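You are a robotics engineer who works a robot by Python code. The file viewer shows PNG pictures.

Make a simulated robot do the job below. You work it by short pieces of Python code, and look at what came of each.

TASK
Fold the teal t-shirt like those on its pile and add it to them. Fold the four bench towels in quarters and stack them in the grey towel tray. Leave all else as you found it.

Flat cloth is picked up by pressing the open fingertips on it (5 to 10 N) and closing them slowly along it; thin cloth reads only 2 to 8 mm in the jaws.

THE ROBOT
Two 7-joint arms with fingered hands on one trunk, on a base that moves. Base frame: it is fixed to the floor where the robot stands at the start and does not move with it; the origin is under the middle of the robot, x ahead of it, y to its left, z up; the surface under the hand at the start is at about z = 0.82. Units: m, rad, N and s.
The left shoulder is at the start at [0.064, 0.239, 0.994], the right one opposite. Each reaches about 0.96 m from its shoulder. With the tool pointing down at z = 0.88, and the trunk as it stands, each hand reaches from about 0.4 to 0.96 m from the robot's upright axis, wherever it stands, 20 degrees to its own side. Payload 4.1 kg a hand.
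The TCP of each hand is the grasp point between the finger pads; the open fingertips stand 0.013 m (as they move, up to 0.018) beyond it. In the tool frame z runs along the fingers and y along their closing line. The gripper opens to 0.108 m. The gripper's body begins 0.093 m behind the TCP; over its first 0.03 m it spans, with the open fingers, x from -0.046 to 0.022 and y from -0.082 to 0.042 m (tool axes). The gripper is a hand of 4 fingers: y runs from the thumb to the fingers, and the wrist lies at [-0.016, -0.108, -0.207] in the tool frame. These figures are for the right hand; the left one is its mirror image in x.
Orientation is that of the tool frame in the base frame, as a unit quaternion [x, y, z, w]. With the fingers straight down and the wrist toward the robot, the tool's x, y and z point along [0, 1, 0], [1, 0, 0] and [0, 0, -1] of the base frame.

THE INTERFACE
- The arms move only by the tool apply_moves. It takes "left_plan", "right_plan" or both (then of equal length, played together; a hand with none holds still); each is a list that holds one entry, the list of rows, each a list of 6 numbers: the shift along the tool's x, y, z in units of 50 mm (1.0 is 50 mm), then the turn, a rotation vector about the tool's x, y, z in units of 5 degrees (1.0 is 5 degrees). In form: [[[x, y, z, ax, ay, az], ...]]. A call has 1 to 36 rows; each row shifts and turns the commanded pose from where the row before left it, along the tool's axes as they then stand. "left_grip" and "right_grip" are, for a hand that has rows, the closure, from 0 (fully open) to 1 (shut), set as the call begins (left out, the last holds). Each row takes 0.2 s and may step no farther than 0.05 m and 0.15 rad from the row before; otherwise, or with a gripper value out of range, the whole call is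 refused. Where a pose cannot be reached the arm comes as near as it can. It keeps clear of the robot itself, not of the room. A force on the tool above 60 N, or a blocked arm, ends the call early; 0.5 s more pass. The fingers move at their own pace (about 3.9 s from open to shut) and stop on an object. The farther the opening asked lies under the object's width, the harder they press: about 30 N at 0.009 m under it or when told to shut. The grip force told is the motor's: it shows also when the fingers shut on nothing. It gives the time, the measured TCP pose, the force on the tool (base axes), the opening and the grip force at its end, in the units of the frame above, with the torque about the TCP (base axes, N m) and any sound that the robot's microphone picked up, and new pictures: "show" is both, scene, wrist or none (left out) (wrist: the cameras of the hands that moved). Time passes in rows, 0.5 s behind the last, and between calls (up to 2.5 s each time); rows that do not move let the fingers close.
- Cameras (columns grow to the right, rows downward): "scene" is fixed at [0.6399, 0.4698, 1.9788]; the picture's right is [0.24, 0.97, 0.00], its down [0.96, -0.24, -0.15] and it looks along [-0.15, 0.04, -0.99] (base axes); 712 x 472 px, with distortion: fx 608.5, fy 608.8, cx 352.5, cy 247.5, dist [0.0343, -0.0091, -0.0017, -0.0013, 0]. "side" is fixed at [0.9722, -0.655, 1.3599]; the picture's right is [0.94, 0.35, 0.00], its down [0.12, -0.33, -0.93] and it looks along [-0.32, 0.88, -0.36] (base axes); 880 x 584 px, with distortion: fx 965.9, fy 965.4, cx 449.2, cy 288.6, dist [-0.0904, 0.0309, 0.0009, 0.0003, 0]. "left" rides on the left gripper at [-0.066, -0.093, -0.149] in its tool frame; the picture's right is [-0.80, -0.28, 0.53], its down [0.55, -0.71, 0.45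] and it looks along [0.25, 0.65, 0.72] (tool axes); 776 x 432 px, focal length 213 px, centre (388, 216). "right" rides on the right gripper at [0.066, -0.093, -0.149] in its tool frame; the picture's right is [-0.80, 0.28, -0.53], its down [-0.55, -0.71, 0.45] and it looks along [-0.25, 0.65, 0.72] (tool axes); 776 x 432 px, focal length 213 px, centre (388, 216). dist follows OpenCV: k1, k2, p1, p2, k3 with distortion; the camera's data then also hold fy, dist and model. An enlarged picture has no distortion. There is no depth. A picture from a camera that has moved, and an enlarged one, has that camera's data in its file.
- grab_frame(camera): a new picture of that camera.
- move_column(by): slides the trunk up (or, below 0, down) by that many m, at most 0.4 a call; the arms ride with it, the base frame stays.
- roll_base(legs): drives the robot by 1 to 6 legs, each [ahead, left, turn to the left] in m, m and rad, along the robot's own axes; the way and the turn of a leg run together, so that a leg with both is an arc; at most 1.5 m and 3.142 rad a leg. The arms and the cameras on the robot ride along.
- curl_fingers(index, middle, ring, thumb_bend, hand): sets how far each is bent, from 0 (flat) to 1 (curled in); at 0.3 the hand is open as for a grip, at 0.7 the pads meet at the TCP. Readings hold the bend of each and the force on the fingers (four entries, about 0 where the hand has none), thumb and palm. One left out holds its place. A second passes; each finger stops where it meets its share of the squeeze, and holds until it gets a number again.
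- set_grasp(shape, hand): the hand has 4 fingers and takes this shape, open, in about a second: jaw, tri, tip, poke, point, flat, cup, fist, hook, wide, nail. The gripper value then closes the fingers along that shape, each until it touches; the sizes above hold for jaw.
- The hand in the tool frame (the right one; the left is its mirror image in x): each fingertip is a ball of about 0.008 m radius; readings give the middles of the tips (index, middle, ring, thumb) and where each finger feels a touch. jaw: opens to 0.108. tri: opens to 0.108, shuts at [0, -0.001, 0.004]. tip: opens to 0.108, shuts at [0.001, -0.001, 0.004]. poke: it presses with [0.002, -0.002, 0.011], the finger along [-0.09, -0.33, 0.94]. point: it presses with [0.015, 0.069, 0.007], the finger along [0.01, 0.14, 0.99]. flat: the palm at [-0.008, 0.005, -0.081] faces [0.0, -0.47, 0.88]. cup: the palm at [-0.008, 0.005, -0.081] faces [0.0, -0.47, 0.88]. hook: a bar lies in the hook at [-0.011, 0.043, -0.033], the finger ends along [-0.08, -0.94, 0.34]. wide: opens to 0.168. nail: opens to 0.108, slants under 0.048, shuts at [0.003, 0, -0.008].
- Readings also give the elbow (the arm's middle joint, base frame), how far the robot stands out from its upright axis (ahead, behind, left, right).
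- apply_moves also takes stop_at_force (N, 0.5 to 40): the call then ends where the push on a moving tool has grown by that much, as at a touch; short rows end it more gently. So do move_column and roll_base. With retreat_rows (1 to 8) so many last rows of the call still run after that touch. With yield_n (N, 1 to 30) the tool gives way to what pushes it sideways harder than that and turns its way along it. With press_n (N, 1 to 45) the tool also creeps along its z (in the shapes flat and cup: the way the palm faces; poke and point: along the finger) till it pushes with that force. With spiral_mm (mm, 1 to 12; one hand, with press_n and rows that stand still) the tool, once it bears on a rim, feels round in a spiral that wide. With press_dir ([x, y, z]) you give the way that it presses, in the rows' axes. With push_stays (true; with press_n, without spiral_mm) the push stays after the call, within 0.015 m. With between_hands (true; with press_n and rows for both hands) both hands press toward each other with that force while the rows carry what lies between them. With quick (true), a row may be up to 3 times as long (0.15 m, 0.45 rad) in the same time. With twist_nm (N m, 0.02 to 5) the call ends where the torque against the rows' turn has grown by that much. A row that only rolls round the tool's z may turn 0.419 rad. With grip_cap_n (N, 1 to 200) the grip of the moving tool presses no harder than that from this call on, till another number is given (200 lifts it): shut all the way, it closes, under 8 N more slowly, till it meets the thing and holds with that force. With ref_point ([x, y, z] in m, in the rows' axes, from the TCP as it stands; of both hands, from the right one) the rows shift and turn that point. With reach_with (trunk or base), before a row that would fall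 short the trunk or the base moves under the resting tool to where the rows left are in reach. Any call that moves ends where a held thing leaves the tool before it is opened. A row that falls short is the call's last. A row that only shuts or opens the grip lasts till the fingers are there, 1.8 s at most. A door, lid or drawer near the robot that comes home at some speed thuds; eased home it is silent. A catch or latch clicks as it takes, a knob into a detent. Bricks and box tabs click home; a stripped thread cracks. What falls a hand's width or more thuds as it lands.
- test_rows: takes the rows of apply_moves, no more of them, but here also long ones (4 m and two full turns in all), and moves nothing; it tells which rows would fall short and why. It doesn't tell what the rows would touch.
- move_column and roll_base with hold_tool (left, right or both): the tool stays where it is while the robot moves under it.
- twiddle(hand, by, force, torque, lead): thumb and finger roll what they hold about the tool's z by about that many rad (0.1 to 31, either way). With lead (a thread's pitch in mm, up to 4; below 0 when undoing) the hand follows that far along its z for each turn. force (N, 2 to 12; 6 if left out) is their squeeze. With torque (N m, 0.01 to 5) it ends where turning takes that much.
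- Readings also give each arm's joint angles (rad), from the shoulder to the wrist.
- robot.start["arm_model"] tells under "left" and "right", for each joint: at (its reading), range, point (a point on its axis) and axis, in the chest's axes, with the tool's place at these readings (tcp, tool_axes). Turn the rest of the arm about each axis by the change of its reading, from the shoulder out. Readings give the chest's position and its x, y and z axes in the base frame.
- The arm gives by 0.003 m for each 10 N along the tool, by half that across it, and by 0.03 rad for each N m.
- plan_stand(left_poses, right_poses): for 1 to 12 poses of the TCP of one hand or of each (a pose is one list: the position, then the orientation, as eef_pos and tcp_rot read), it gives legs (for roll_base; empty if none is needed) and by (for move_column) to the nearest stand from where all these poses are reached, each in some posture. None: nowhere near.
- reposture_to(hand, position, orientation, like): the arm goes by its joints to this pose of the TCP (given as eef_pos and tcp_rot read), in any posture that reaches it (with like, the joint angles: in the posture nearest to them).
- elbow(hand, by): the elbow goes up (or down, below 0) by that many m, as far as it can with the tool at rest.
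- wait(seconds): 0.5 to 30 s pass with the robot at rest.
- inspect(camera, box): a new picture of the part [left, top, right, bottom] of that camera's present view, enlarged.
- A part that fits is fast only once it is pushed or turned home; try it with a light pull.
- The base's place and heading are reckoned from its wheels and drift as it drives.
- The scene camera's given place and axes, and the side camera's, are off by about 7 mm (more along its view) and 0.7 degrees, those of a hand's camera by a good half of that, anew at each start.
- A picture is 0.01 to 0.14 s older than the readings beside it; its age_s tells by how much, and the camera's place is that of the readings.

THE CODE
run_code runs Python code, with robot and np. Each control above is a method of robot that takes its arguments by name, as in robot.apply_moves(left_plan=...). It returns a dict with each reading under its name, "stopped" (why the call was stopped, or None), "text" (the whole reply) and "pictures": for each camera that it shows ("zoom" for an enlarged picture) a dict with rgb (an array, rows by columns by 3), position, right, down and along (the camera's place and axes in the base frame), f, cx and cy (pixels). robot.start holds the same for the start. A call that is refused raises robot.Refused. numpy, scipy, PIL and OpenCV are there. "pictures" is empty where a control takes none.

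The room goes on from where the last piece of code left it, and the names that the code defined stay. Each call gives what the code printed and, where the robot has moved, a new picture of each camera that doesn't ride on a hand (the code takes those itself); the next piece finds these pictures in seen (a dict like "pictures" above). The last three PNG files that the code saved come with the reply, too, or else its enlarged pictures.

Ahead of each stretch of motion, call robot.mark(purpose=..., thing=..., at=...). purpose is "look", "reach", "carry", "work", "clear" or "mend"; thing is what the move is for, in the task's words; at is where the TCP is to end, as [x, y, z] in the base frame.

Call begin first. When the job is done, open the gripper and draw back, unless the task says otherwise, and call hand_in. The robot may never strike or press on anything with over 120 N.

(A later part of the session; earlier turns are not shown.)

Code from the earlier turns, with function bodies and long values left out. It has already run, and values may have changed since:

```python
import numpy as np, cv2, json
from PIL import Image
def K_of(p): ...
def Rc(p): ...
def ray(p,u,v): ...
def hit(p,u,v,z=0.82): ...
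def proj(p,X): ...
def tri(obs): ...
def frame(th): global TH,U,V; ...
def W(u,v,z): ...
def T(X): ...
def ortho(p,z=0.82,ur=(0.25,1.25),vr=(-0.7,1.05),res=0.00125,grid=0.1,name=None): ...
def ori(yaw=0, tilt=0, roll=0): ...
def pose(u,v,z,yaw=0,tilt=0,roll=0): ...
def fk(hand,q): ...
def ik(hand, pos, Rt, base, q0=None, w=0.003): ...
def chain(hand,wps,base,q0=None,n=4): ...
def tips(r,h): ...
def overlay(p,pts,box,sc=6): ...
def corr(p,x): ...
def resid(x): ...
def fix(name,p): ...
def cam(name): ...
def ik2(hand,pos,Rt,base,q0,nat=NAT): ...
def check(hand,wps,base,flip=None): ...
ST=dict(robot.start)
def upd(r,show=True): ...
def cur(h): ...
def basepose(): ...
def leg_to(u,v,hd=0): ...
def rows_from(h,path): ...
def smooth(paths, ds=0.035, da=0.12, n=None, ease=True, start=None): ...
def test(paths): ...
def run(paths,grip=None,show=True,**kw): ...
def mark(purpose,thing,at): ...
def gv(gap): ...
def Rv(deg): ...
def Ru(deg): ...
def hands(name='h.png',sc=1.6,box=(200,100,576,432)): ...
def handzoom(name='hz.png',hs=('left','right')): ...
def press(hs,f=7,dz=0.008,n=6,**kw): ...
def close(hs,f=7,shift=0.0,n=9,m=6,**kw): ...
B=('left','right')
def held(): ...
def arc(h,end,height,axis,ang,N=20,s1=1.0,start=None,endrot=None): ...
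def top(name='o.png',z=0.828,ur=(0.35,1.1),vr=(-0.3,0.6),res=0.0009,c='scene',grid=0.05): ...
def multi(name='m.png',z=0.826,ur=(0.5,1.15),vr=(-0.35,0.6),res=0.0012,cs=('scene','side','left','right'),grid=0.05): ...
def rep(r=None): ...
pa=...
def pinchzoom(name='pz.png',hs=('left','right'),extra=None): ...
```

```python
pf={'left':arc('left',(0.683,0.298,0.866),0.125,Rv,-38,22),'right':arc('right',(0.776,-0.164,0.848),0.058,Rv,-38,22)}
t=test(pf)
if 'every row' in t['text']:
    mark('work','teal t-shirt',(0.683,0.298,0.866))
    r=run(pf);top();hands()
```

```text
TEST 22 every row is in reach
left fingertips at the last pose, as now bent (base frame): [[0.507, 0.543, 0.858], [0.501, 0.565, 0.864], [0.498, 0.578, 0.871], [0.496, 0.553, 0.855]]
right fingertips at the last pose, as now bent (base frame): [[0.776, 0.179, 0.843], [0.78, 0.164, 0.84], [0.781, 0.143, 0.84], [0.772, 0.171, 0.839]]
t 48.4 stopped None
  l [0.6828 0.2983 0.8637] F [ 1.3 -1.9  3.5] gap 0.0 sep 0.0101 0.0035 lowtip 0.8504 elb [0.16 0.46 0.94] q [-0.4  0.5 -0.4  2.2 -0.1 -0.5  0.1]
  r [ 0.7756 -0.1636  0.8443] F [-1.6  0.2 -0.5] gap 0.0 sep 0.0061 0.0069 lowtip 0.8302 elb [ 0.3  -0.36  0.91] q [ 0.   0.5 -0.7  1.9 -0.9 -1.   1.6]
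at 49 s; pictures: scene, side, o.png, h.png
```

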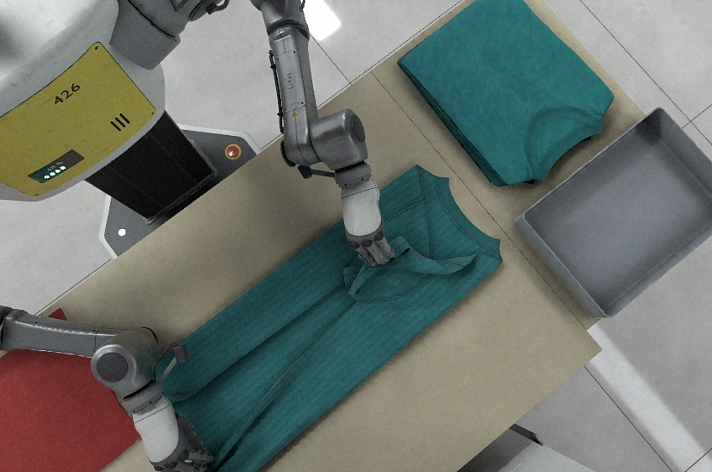

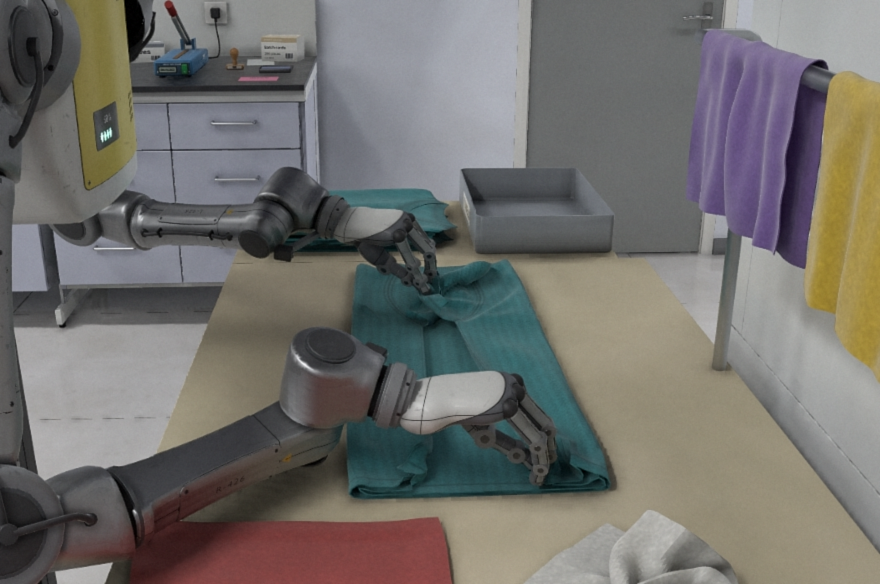

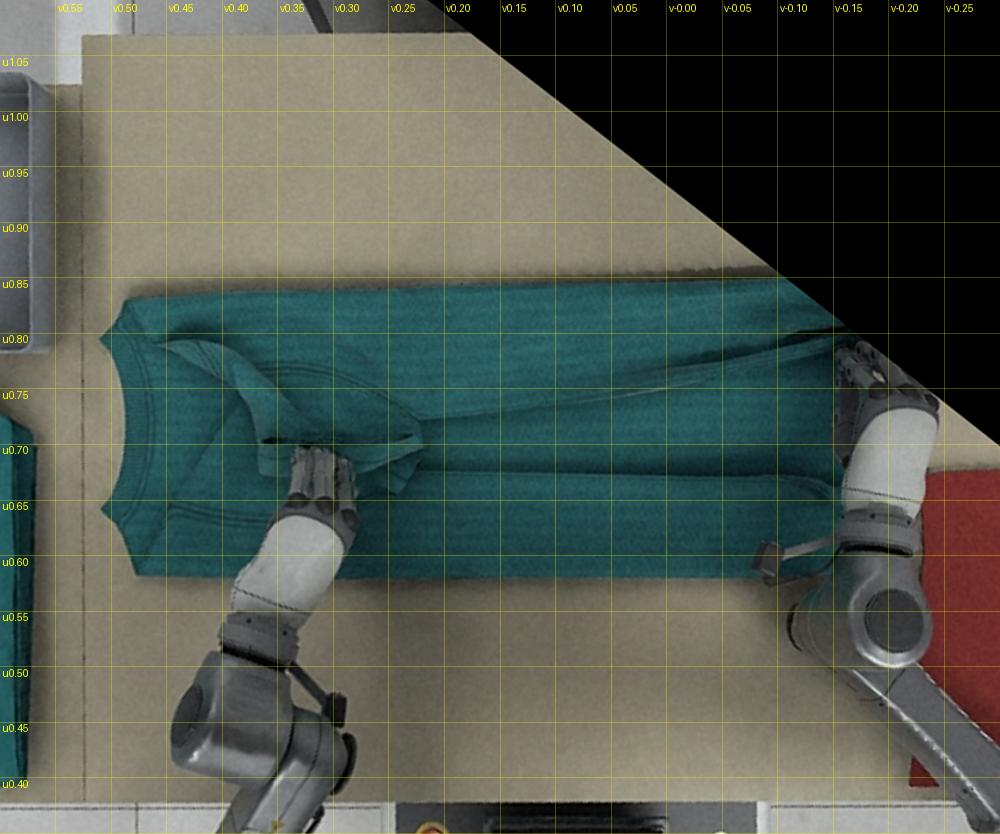

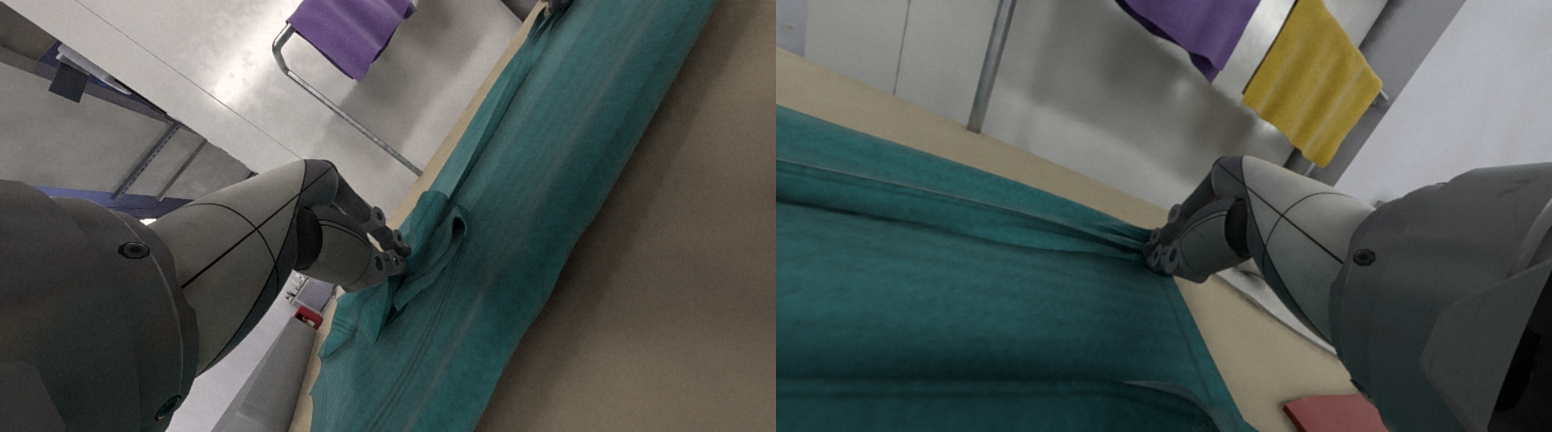

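```python
mark('mend','teal t-shirt',(0.72,0.30,0.866))
QL=Rv(-36)*ori(-29)
pa=smooth({'left':[((0.725,0.305,0.905),Rv(-30)*ori(-29)),((0.765,0.308,0.925),Rv(-25)*ori(-29)),((0.742,0.305,0.895),Rv(-32)*ori(-29)),((0.72,0.303,0.866),QL)]},ds=0.016)
run(pa);top()
robot.inspect(camera='side',box=[340,230,560,360])
```

```text
t 51.8 stopped None
  l [0.7197 0.3033 0.8662] F [ 2.  -0.   3.3] gap 0.0 sep 0.0101 0.0035 lowtip 0.8529 elb [0.21 0.47 0.94] q [-0.3  0.6 -0.4  2.2 -0.  -0.5  0.2]
  r [ 0.7756 -0.1636  0.8444] F [-1.3 -0.1 -1. ] gap 0.0 sep 0.0061 0.0069 lowtip 0.8303 elb [ 0.3  -0.36  0.91] q [ 0.   0.5 -0.7  1.9 -0.9 -1.   1.6]
at 52 s; pictures: scene, side, o.png
```

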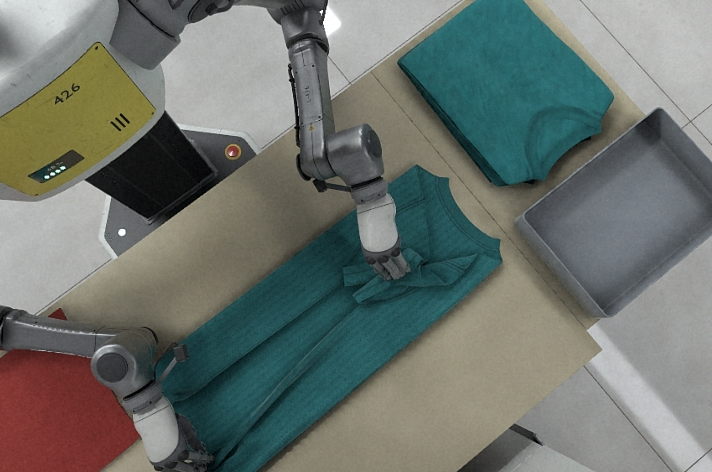

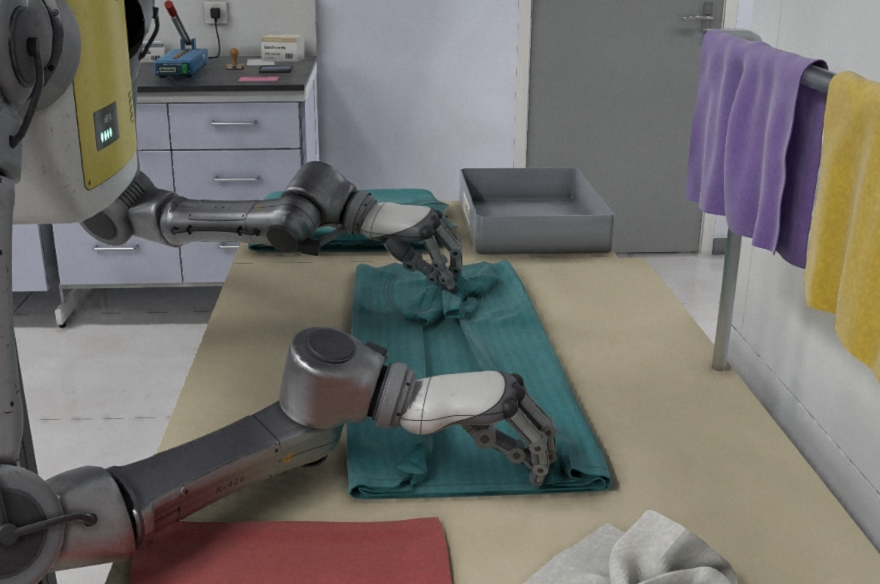

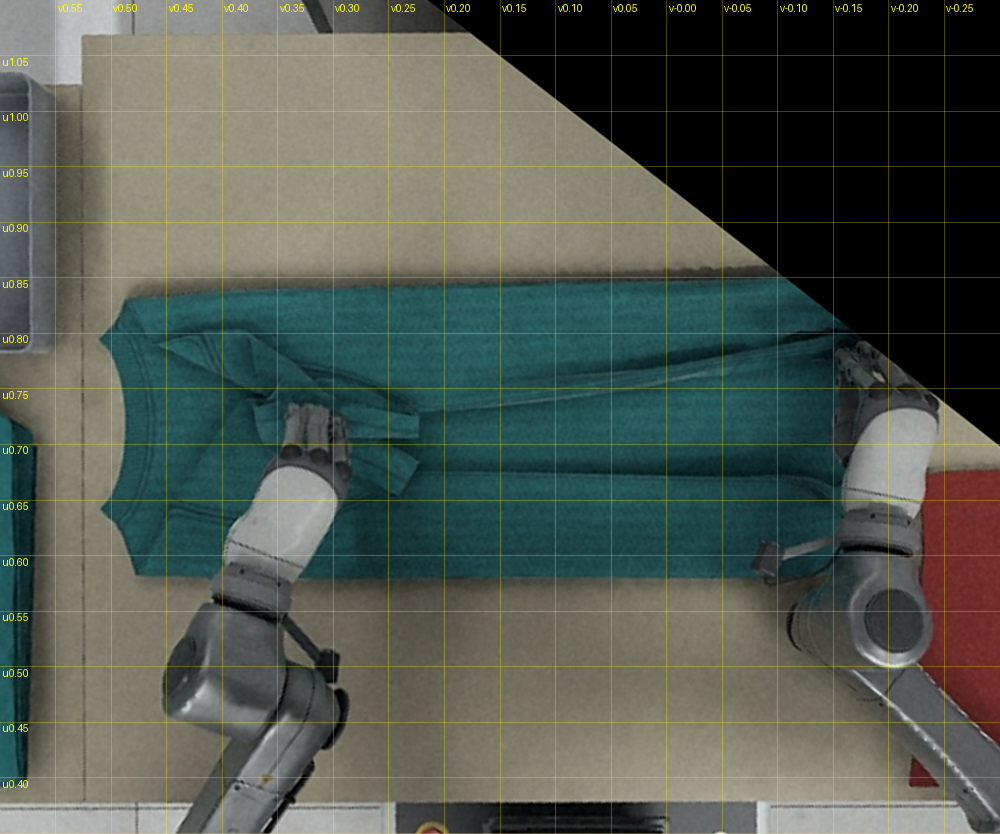

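```python
mark('work','teal t-shirt',(0.69,0.302,0.866))
run(smooth({'left':[((0.69,0.302,0.866),QL)]},n=3),show=False)
mark('clear','teal t-shirt',(0.66,0.25,0.96))
pa=smooth({'left':[((0.686,0.302,0.871),Rv(-26)*ori(-29))],'right':[((0.772,-0.164,0.849),Rv(-26)*ori(-15))]},n=4,ease=False)
pb=smooth({'left':[((0.665,0.305,0.872),Rv(-8)*ori(-29)),((0.64,0.305,0.876),Rv(0)*ori(-29)),((0.68,0.22,0.96),ori(-45))],
 'right':[((0.755,-0.166,0.849),Rv(-8)*ori(-12)),((0.725,-0.168,0.851),Rv(0)*ori(-5)),((0.64,-0.24,0.95),ori(25))]},ds=0.028,start={h:pa[h][-1] for h in B})
pa={h:pa[h]+pb[h] for h in B}
t=test(pa)
if 'every row' in t['text']:
    run(pa,grip={'left':gv(0.03),'right':gv(0.03)});top()
    robot.inspect(camera='side',box=[330,400,630,520])
for b in [(0.26,0.13,0,1.262),(0.24,0.15,0,1.262),(0.28,0.15,0,1.262)]:
    print(b);print('  L',check('left',[(0.822,-0.168,0.835,-70,0),(0.822,0.15,1.1,-70,10),(0.81,0.46,0.87,-70,20)],b))
    print('  R',check('right',[(0.612,-0.168,0.835,70,0),(0.612,0.15,1.1,70,-10),(0.612,0.46,0.87,70,-25)],b,flip=False))
```

```text
TEST 16 every row is in reach
left fingertips at the last pose, as now bent (base frame): [[0.531, 0.467, 0.954], [0.533, 0.492, 0.957], [0.537, 0.505, 0.96], [0.525, 0.479, 0.956]]
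right fingertips at the last pose, as now bent (base frame): [[0.676, 0.051, 0.946], [0.688, 0.041, 0.945], [0.703, 0.027, 0.95], [0.677, 0.042, 0.947]]
t 58.6 stopped None
  l [0.6797 0.2191 0.9595] F [0.4 0.  2.7] gap 0.0294 sep 0.0468 0.0468 lowtip 0.9466 elb [0.42 0.55 1.03] q [ 0.3  0.9 -0.5  2.5  0.8 -1.4  0.4]
  r [ 0.6407 -0.2387  0.9501] F [-1.3  1.2  0.7] gap 0.0283 sep 0.0468 0.0475 lowtip 0.9373 elb [ 0.42 -0.55  1.34] q [ 1.3  1.6 -2.2  2.5  0.  -0.7  1.6]
(0.26, 0.13, 0, 1.262)
  L 0.000 [0.9, -0.2, -1.0, 1.1, 0.7, -1.0, 0.0] | 0.000 [0.9, 0.7, -0.6, 2.2, 1.2, -1.3, 0.1] | 0.000 [0.2, 0.7, 0.1, 1.8, 1.6, -1.4, -1.0]
  R 0.000 [0.1, 1.5, -0.9, 2.4, 1.1, -0.5, -0.3] | 0.023 [1.0, 0.3, -0.7, 2.5, 1.3, -2.0, 0.8] | 0.000 [1.1, -0.4, -1.3, 1.3, 0.8, -1.5, 0.5]
(0.24, 0.15, 0, 1.262)
  L 0.000 [1.0, -0.3, -1.0, 0.9, 0.7, -0.9, -0.0] | 0.000 [0.9, 0.6, -0.6, 2.1, 1.2, -1.3, 0.1] | 0.000 [0.2, 0.7, 0.0, 1.7, 1.6, -1.4, -1.0]
  R 0.000 [0.0, 1.4, -0.6, 2.3, 1.3, -0.7, -0.5] | 0.019 [1.0, 0.4, -0.6, 2.5, 1.3, -2.0, 0.7] | 0.000 [0.9, -0.4, -1.2, 1.3, 0.7, -1.6, 0.4]
(0.28, 0.15, 0, 1.262)
  L 0.000 [0.9, -0.2, -1.0, 1.1, 0.7, -1.0, 0.1] | 0.000 [0.9, 0.6, -0.6, 2.2, 1.2, -1.3, 0.2] | 0.000 [0.1, 0.7, 0.0, 1.9, 1.6, -1.3, -1.0]
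  R 0.000 [0.2, 1.6, -1.0, 2.4, 1.0, -0.4, -0.3] | 0.042 [1.0, 0.3, -0.7, 2.5, 1.4, -2.0, 0.8] | 0.000 [0.9, -0.4, -1.3, 1.4, 0.7, -1.6, 0.5]
at 59 s; pictures: scene, side, o.png
```

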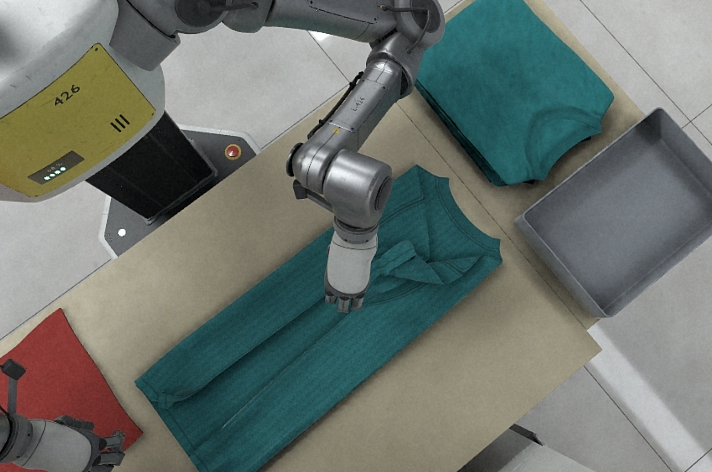

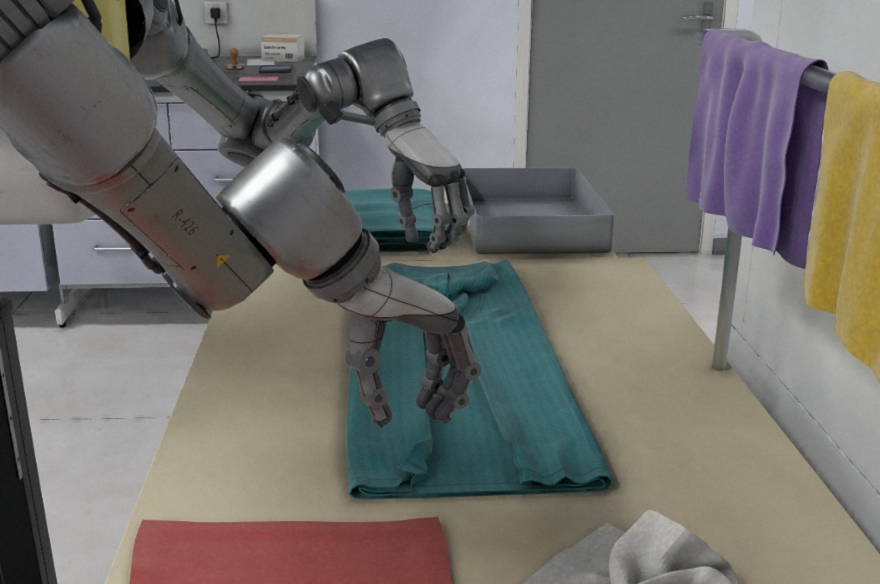

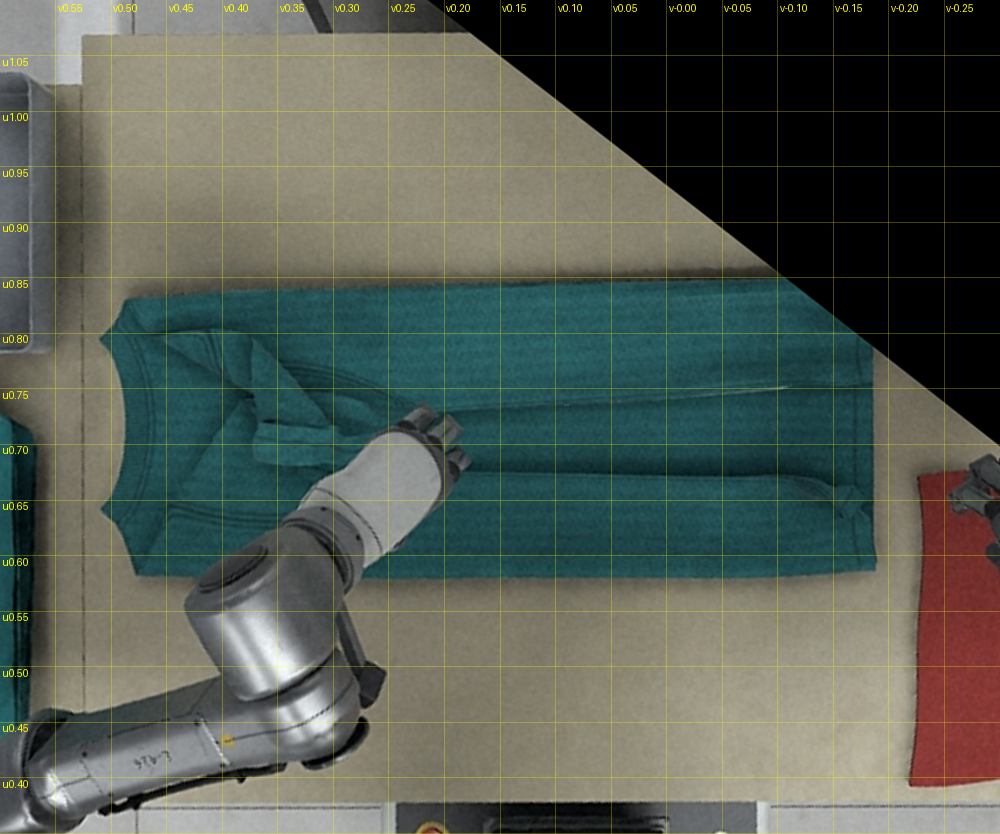

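```python
pa=smooth({'left':[((0.79,-0.06,0.93),ori(-65)),((0.82,-0.162,0.88),ori(-70)),((0.822,-0.169,0.848),ori(-70))],
 'right':[((0.622,-0.2,0.92),ori(58)),((0.615,-0.172,0.88),ori(70)),((0.615,-0.169,0.848),ori(70))]},ds=0.04)
pf=smooth({'left':[((0.822,-0.14,0.92),ori(-70)),((0.822,-0.03,1.02),ori(-70))],'right':[((0.615,-0.14,0.92),ori(70)),((0.615,-0.03,1.02),ori(70))]},start={h:pa[h][-1] for h in B})
t=test({h:pa[h]+pf[h] for h in B})
if 'every row' in t['text']:
    mark('reach','teal t-shirt',(0.822,-0.169,0.837))
    run(pa,grip={'left':gv(0.03),'right':gv(0.03)})
    r=press(B,8,0.011,n=8)
    handzoom();Image.fromarray(robot.inspect(camera='side',box=[330,400,630,520])['pictures']['zoom']['rgb']).save('z.png')
```

```text
TEST 23 every row is in reach
left fingertips at the last pose, as now bent (base frame): [[0.771, 0.288, 1.017], [0.784, 0.301, 1.017], [0.796, 0.312, 1.02], [0.745, 0.328, 1.017]]
right fingertips at the last pose, as now bent (base frame): [[0.562, 0.247, 1.014], [0.581, 0.248, 1.015], [0.598, 0.249, 1.019], [0.575, 0.2, 1.016]]
t 62.6 stopped None
  l [ 0.822  -0.1689  0.8487] F [-0.3  0.   2.7] gap 0.0294 sep 0.0468 0.0468 lowtip 0.8361 elb [0.6  0.22 1.04] q [ 0.9  0.  -1.   1.3  0.8 -1.  -0. ]
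  r [ 0.6151 -0.1702  0.8476] F [-1.3  1.1  0.5] gap 0.0283 sep 0.0468 0.0475 lowtip 0.8347 elb [ 0.51 -0.52  1.27] q [ 1.2  1.3 -2.2  2.2 -0.  -0.2  1.1]
t 64.7 stopped None
  l [ 0.8222 -0.1683  0.8371] F [ 0.2 -0.1  6.4] gap 0.0322 sep 0.0455 0.0455 lowtip 0.8252 elb [0.59 0.22 1.03] q [ 0.9  0.  -1.   1.3  0.8 -1.  -0. ]
  r [ 0.6158 -0.1694  0.8361] F [-2.4 -0.1  8.8] gap 0.0281 sep 0.0457 0.0462 lowtip 0.8241 elb [ 0.5  -0.52  1.26] q [ 1.2  1.3 -2.1  2.2 -0.1 -0.2  1.1]
at 65 s; pictures: scene, side, hz.png, z.png
```

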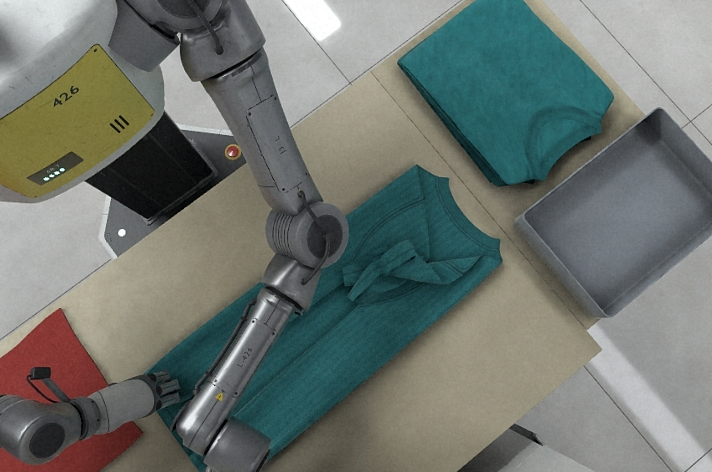

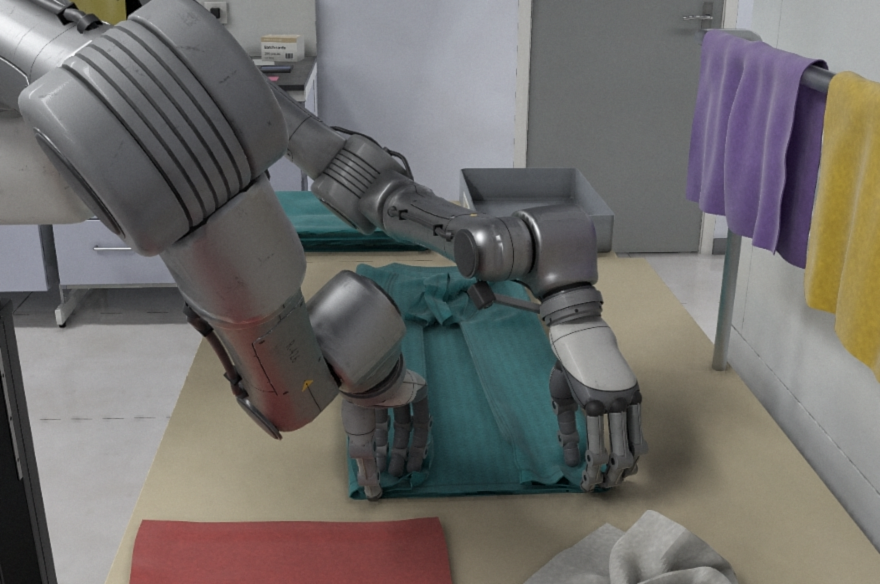

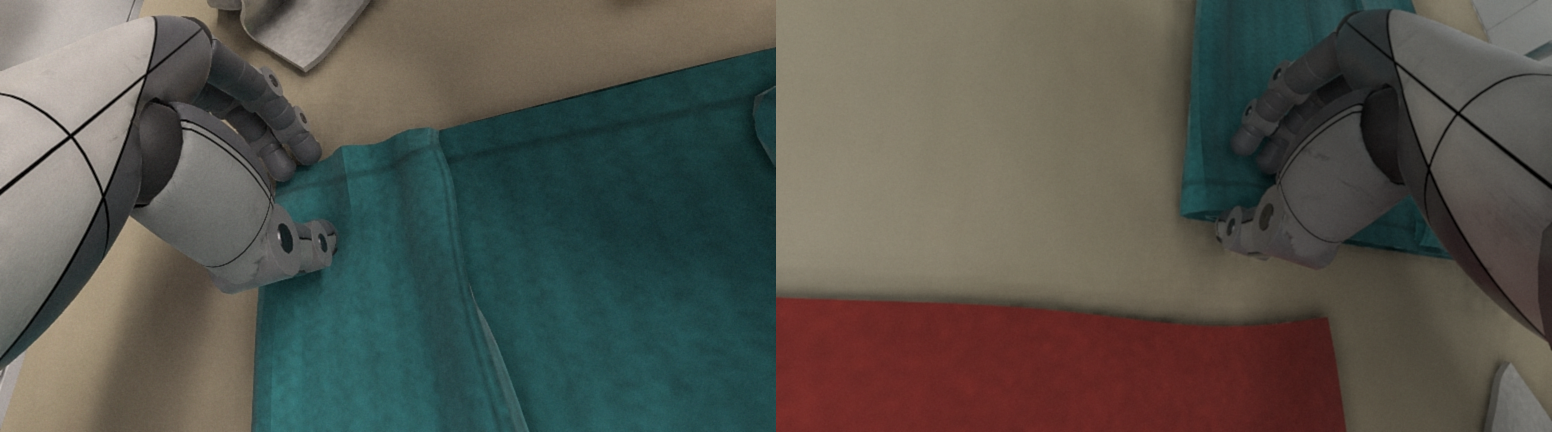

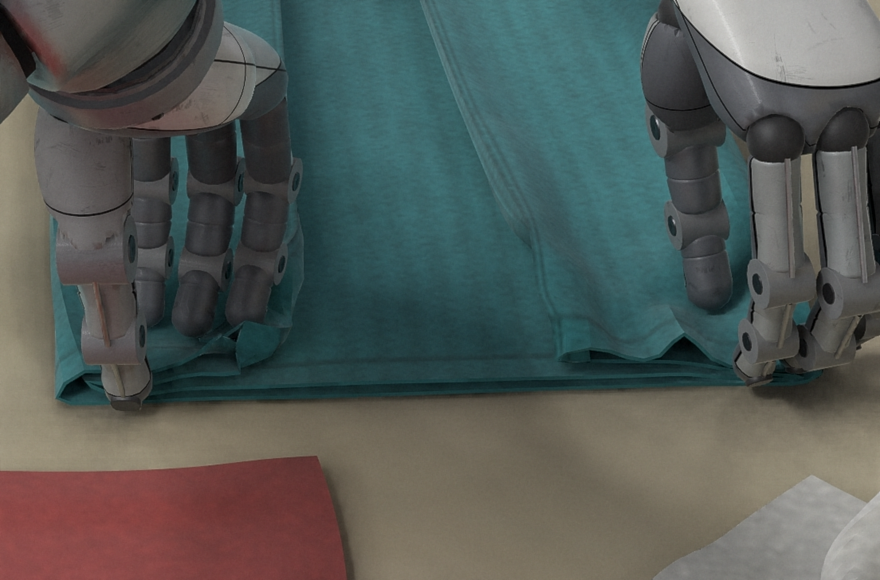

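```python
mark('work','teal t-shirt',(0.818,-0.157,0.837))
r=close(B,9,{'left':-0.012,'right':0.012},n=9,m=5)
pinchzoom();Image.fromarray(robot.inspect(camera='side',box=[330,400,630,520])['pictures']['zoom']['rgb']).save('z.png')
```

```text
t 67.0 stopped None
  l [ 0.8179 -0.1566  0.8383] F [0.6 0.4 7.7] gap 0.0 sep 0.0117 0.0153 lowtip 0.8250 elb [0.59 0.23 1.03] q [ 0.9  0.1 -1.   1.3  0.8 -1.  -0. ]
  r [ 0.6198 -0.1577  0.8356] F [ 0.1 -0.   7.6] gap 0.0 sep 0.0151 0.0107 lowtip 0.8228 elb [ 0.52 -0.51  1.26] q [ 1.2  1.3 -2.1  2.2 -0.  -0.2  1.1]
at 67 s; pictures: scene, side, pz.png, z.png
```

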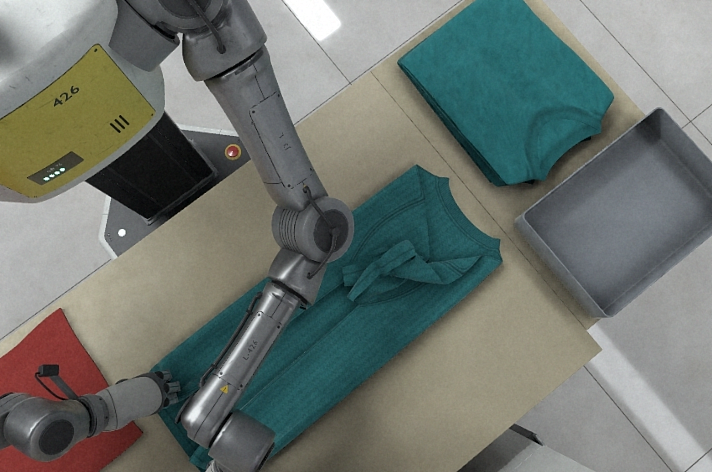

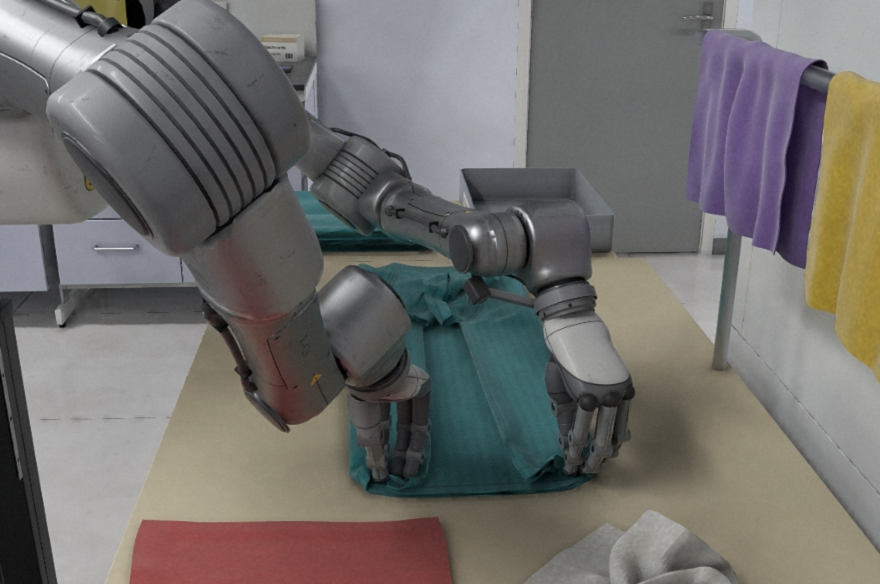

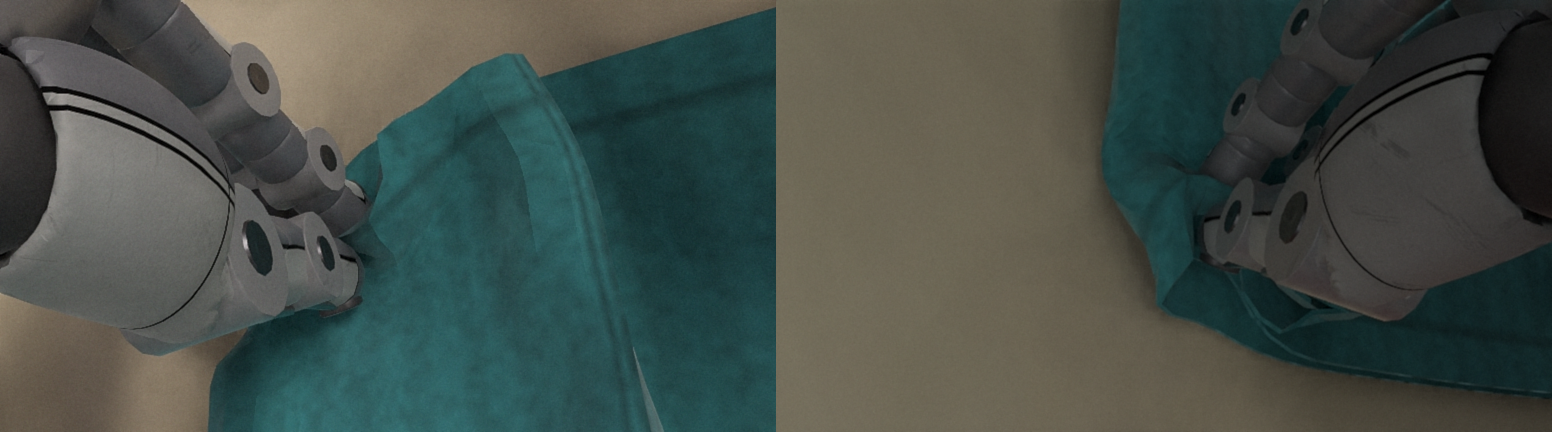

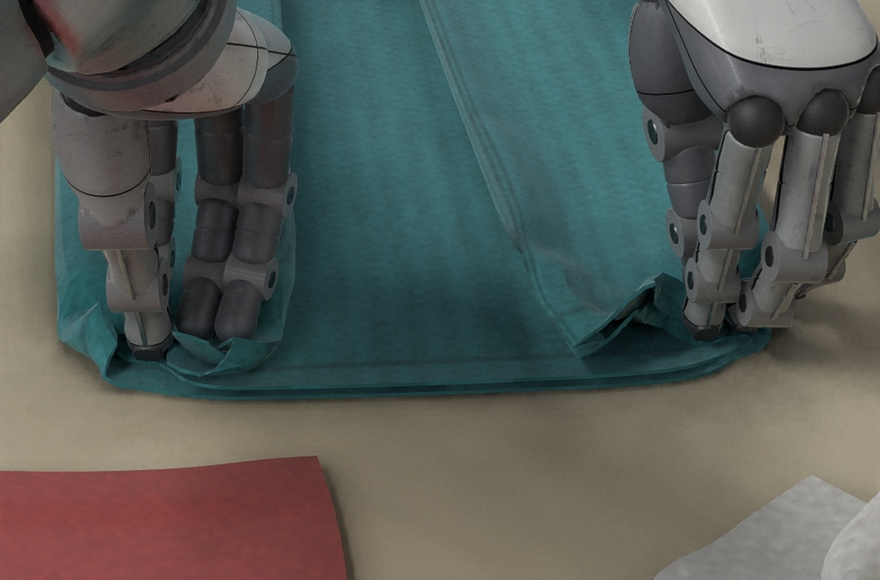

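```python
mark('work','teal t-shirt',(0.818,0.455,0.865))
pf=smooth({'left':[((0.821,-0.15,0.875),ori(-70)),((0.822,-0.135,0.915),ori(-70))],'right':[((0.617,-0.15,0.875),ori(70)),((0.616,-0.135,0.915),ori(70))]},ds=0.02)
run(pf)
hands();Image.fromarray(robot.inspect(camera='side',box=[300,330,660,530])['pictures']['zoom']['rgb']).save('z.png')
```

```text
t 68.9 stopped None
  l [ 0.8226 -0.1361  0.9134] F [-0.1  0.1  1.8] gap 0.0 sep 0.0104 0.0140 lowtip 0.9001 elb [0.61 0.25 1.05] q [ 1.   0.1 -0.9  1.5  0.9 -1.2  0. ]
  r [ 0.6153 -0.1364  0.9117] F [ 1.  -0.7 -1.1] gap 0.0 sep 0.0127 0.0049 lowtip 0.8992 elb [ 0.52 -0.5   1.32] q [ 1.4  1.3 -2.2  2.4  0.1 -0.3  1.1]
at 69 s; pictures: scene, side, h.png, z.png
```

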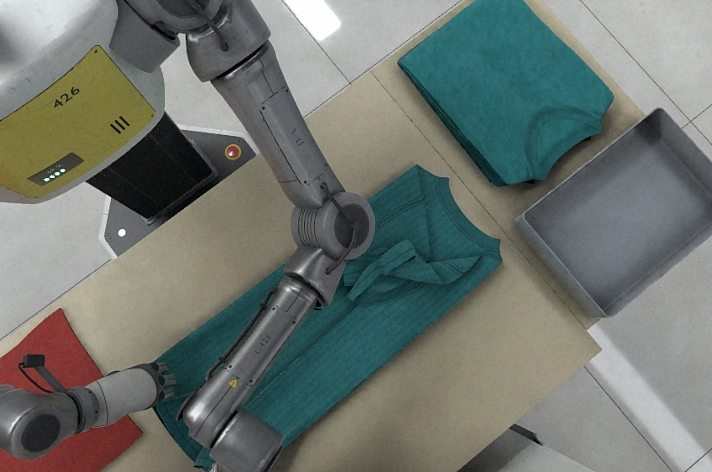

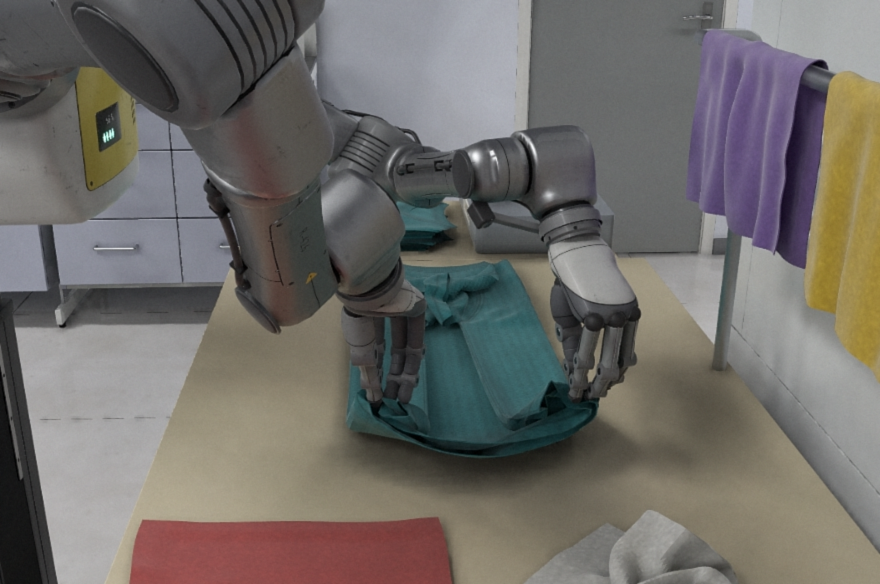

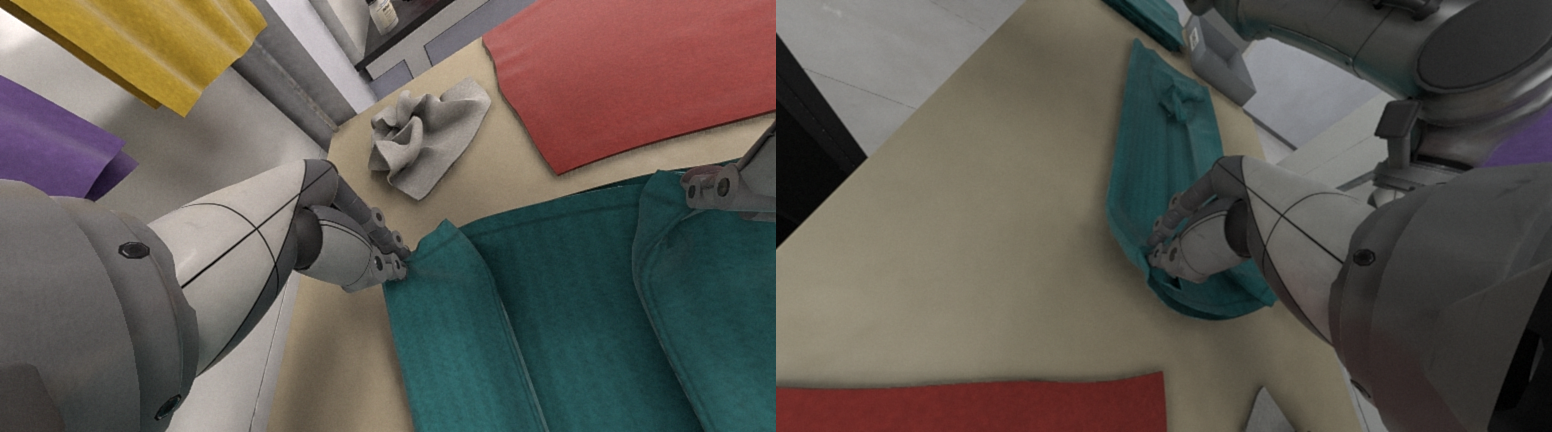

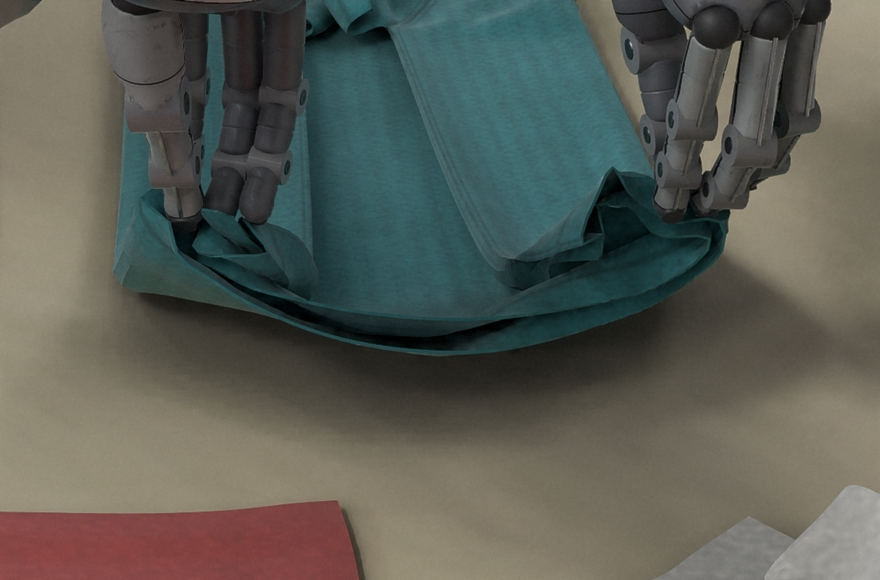

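```python
pf=smooth({'left':[((0.83,-0.09,0.985),ori(-70)),((0.831,-0.02,1.04),ori(-70))],'right':[((0.608,-0.09,0.985),ori(70)),((0.607,-0.02,1.04),ori(70))]},ds=0.028)
t=test(pf)
if 'every row' in t['text']:
    run(pf,show=False)
    r=upd(robot.roll_base(legs=[leg_to(0.21,0.33,0)]));print(basepose())
    top();hands()
```

```text
TEST 8 every row is in reach
left fingertips at the last pose, as now bent (base frame): [[0.761, 0.314, 1.034], [0.774, 0.323, 1.034], [0.785, 0.342, 1.038], [0.76, 0.328, 1.034]]
right fingertips at the last pose, as now bent (base frame): [[0.552, 0.24, 1.037], [0.573, 0.235, 1.038], [0.588, 0.235, 1.04], [0.56, 0.228, 1.038]]
t 74.0 stopped None
  l [0.8291 0.2672 1.0396] F [-0.1  0.6  1.5] gap 0.0 sep 0.0104 0.0140 lowtip 1.0263 elb [0.64 0.64 1.11] q [ 1.   0.4 -0.8  1.8  1.1 -1.4  0.1]
  r [0.6053 0.2671 1.0407] F [1.6 1.1 0.4] gap 0.0 sep 0.0127 0.0049 lowtip 1.0284 elb [ 0.58 -0.1   1.47] q [ 2.   1.  -2.4  2.5  0.1 -0.3  1.6]
(np.float64(0.20734334561629952), np.float64(0.330115717633438), np.float64(-0.30765994304467154), 1.2609)
at 74 s; pictures: scene, side, o.png, h.png
```

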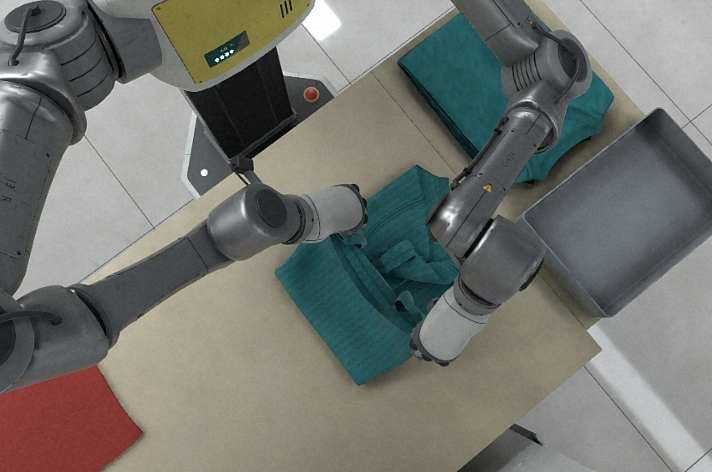

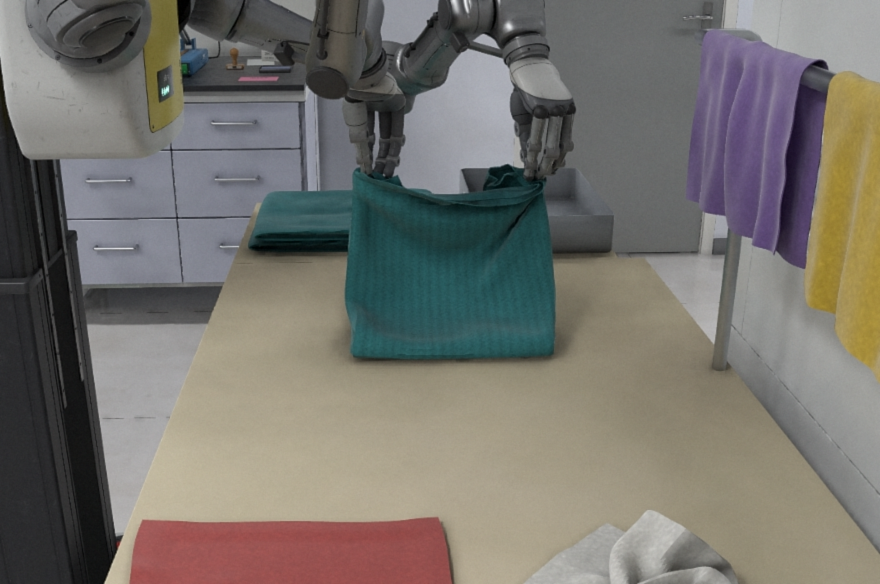

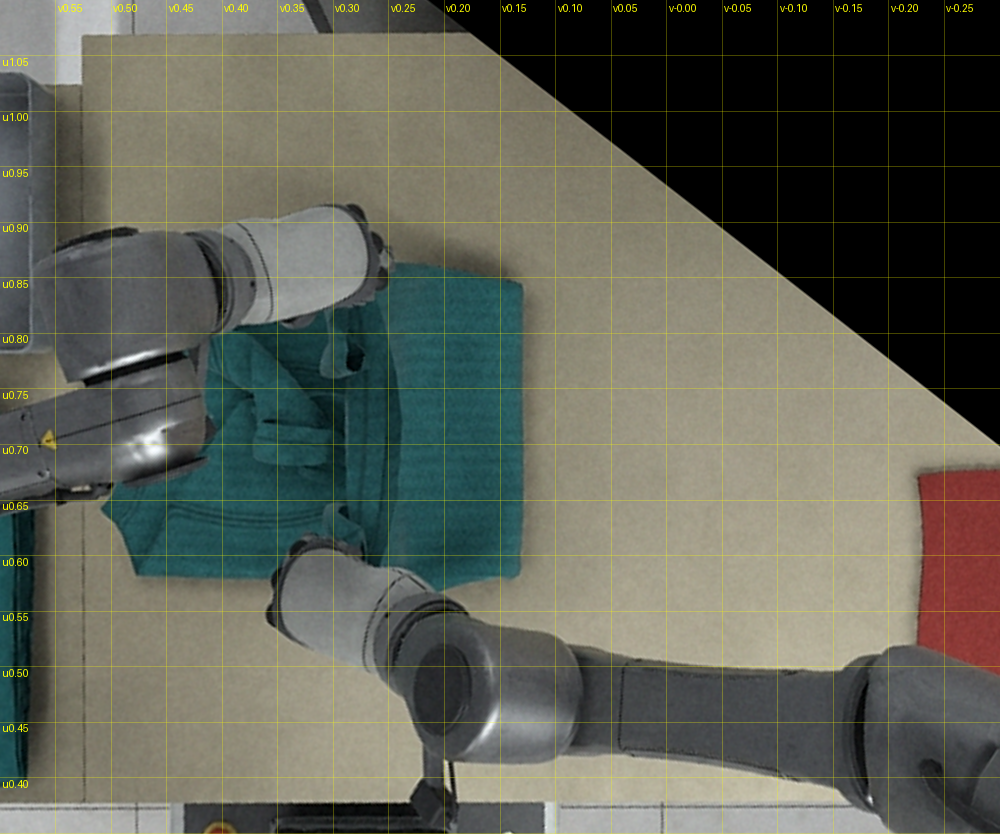

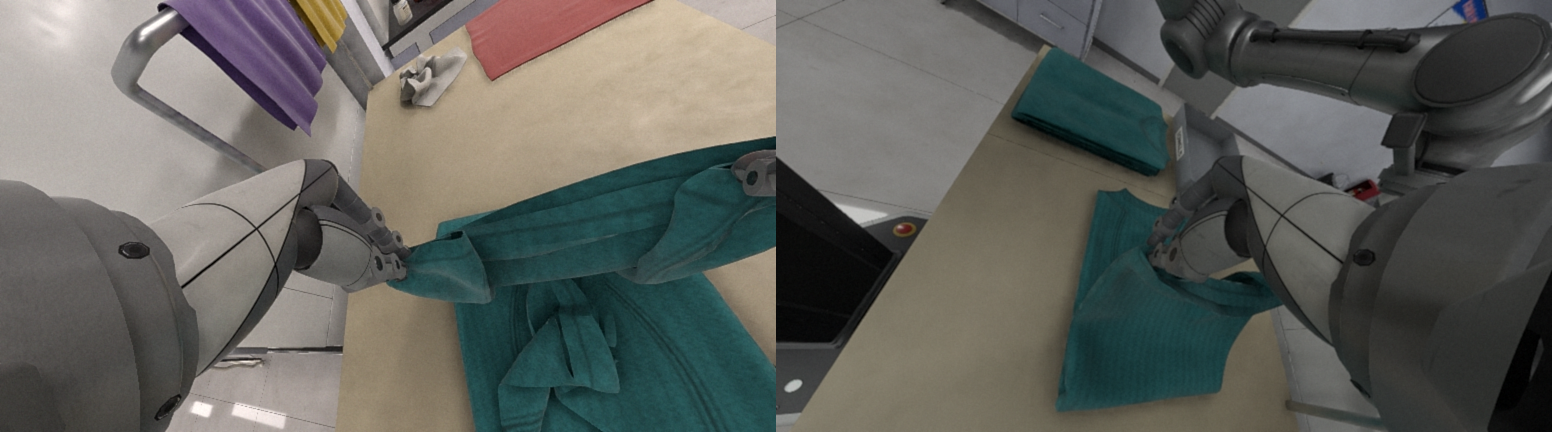

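```python
pf=smooth({'left':[((0.826,0.355,0.99),Ru(-8)*ori(-70)),((0.824,0.42,0.92),Ru(-17)*ori(-70)),((0.823,0.448,0.872),Ru(-22)*ori(-70))],
 'right':[((0.602,0.355,0.99),Ru(-12)*ori(70)),((0.601,0.42,0.92),Ru(-25)*ori(70)),((0.601,0.448,0.868),Ru(-32)*ori(70))]},ds=0.024)
t=test(pf)
if 'every row' in t['text']:
    run(pf);top(z=0.84,ur=(0.45,1.0),vr=(0.0,0.65),res=0.0007);hands()
```

```text
TEST 13 right hand would fall short: row 10 (row 10: the arm would meet the robot's body; short by 0.017 m and 0.035 rad; another posture of the arm reaches the last pose; with reach_with the robot looks for a place from which the rows are in reach)
left fingertips at the last pose, as now bent (base frame): [[0.562, 0.735, 0.869], [0.576, 0.743, 0.868], [0.587, 0.763, 0.867], [0.562, 0.748, 0.864]]
right fingertips at the last pose, as now bent (base frame): [[0.357, 0.66, 0.858], [0.377, 0.657, 0.866], [0.391, 0.659, 0.871], [0.363, 0.65, 0.866]]
at 74 s; pictures: scene, side
```

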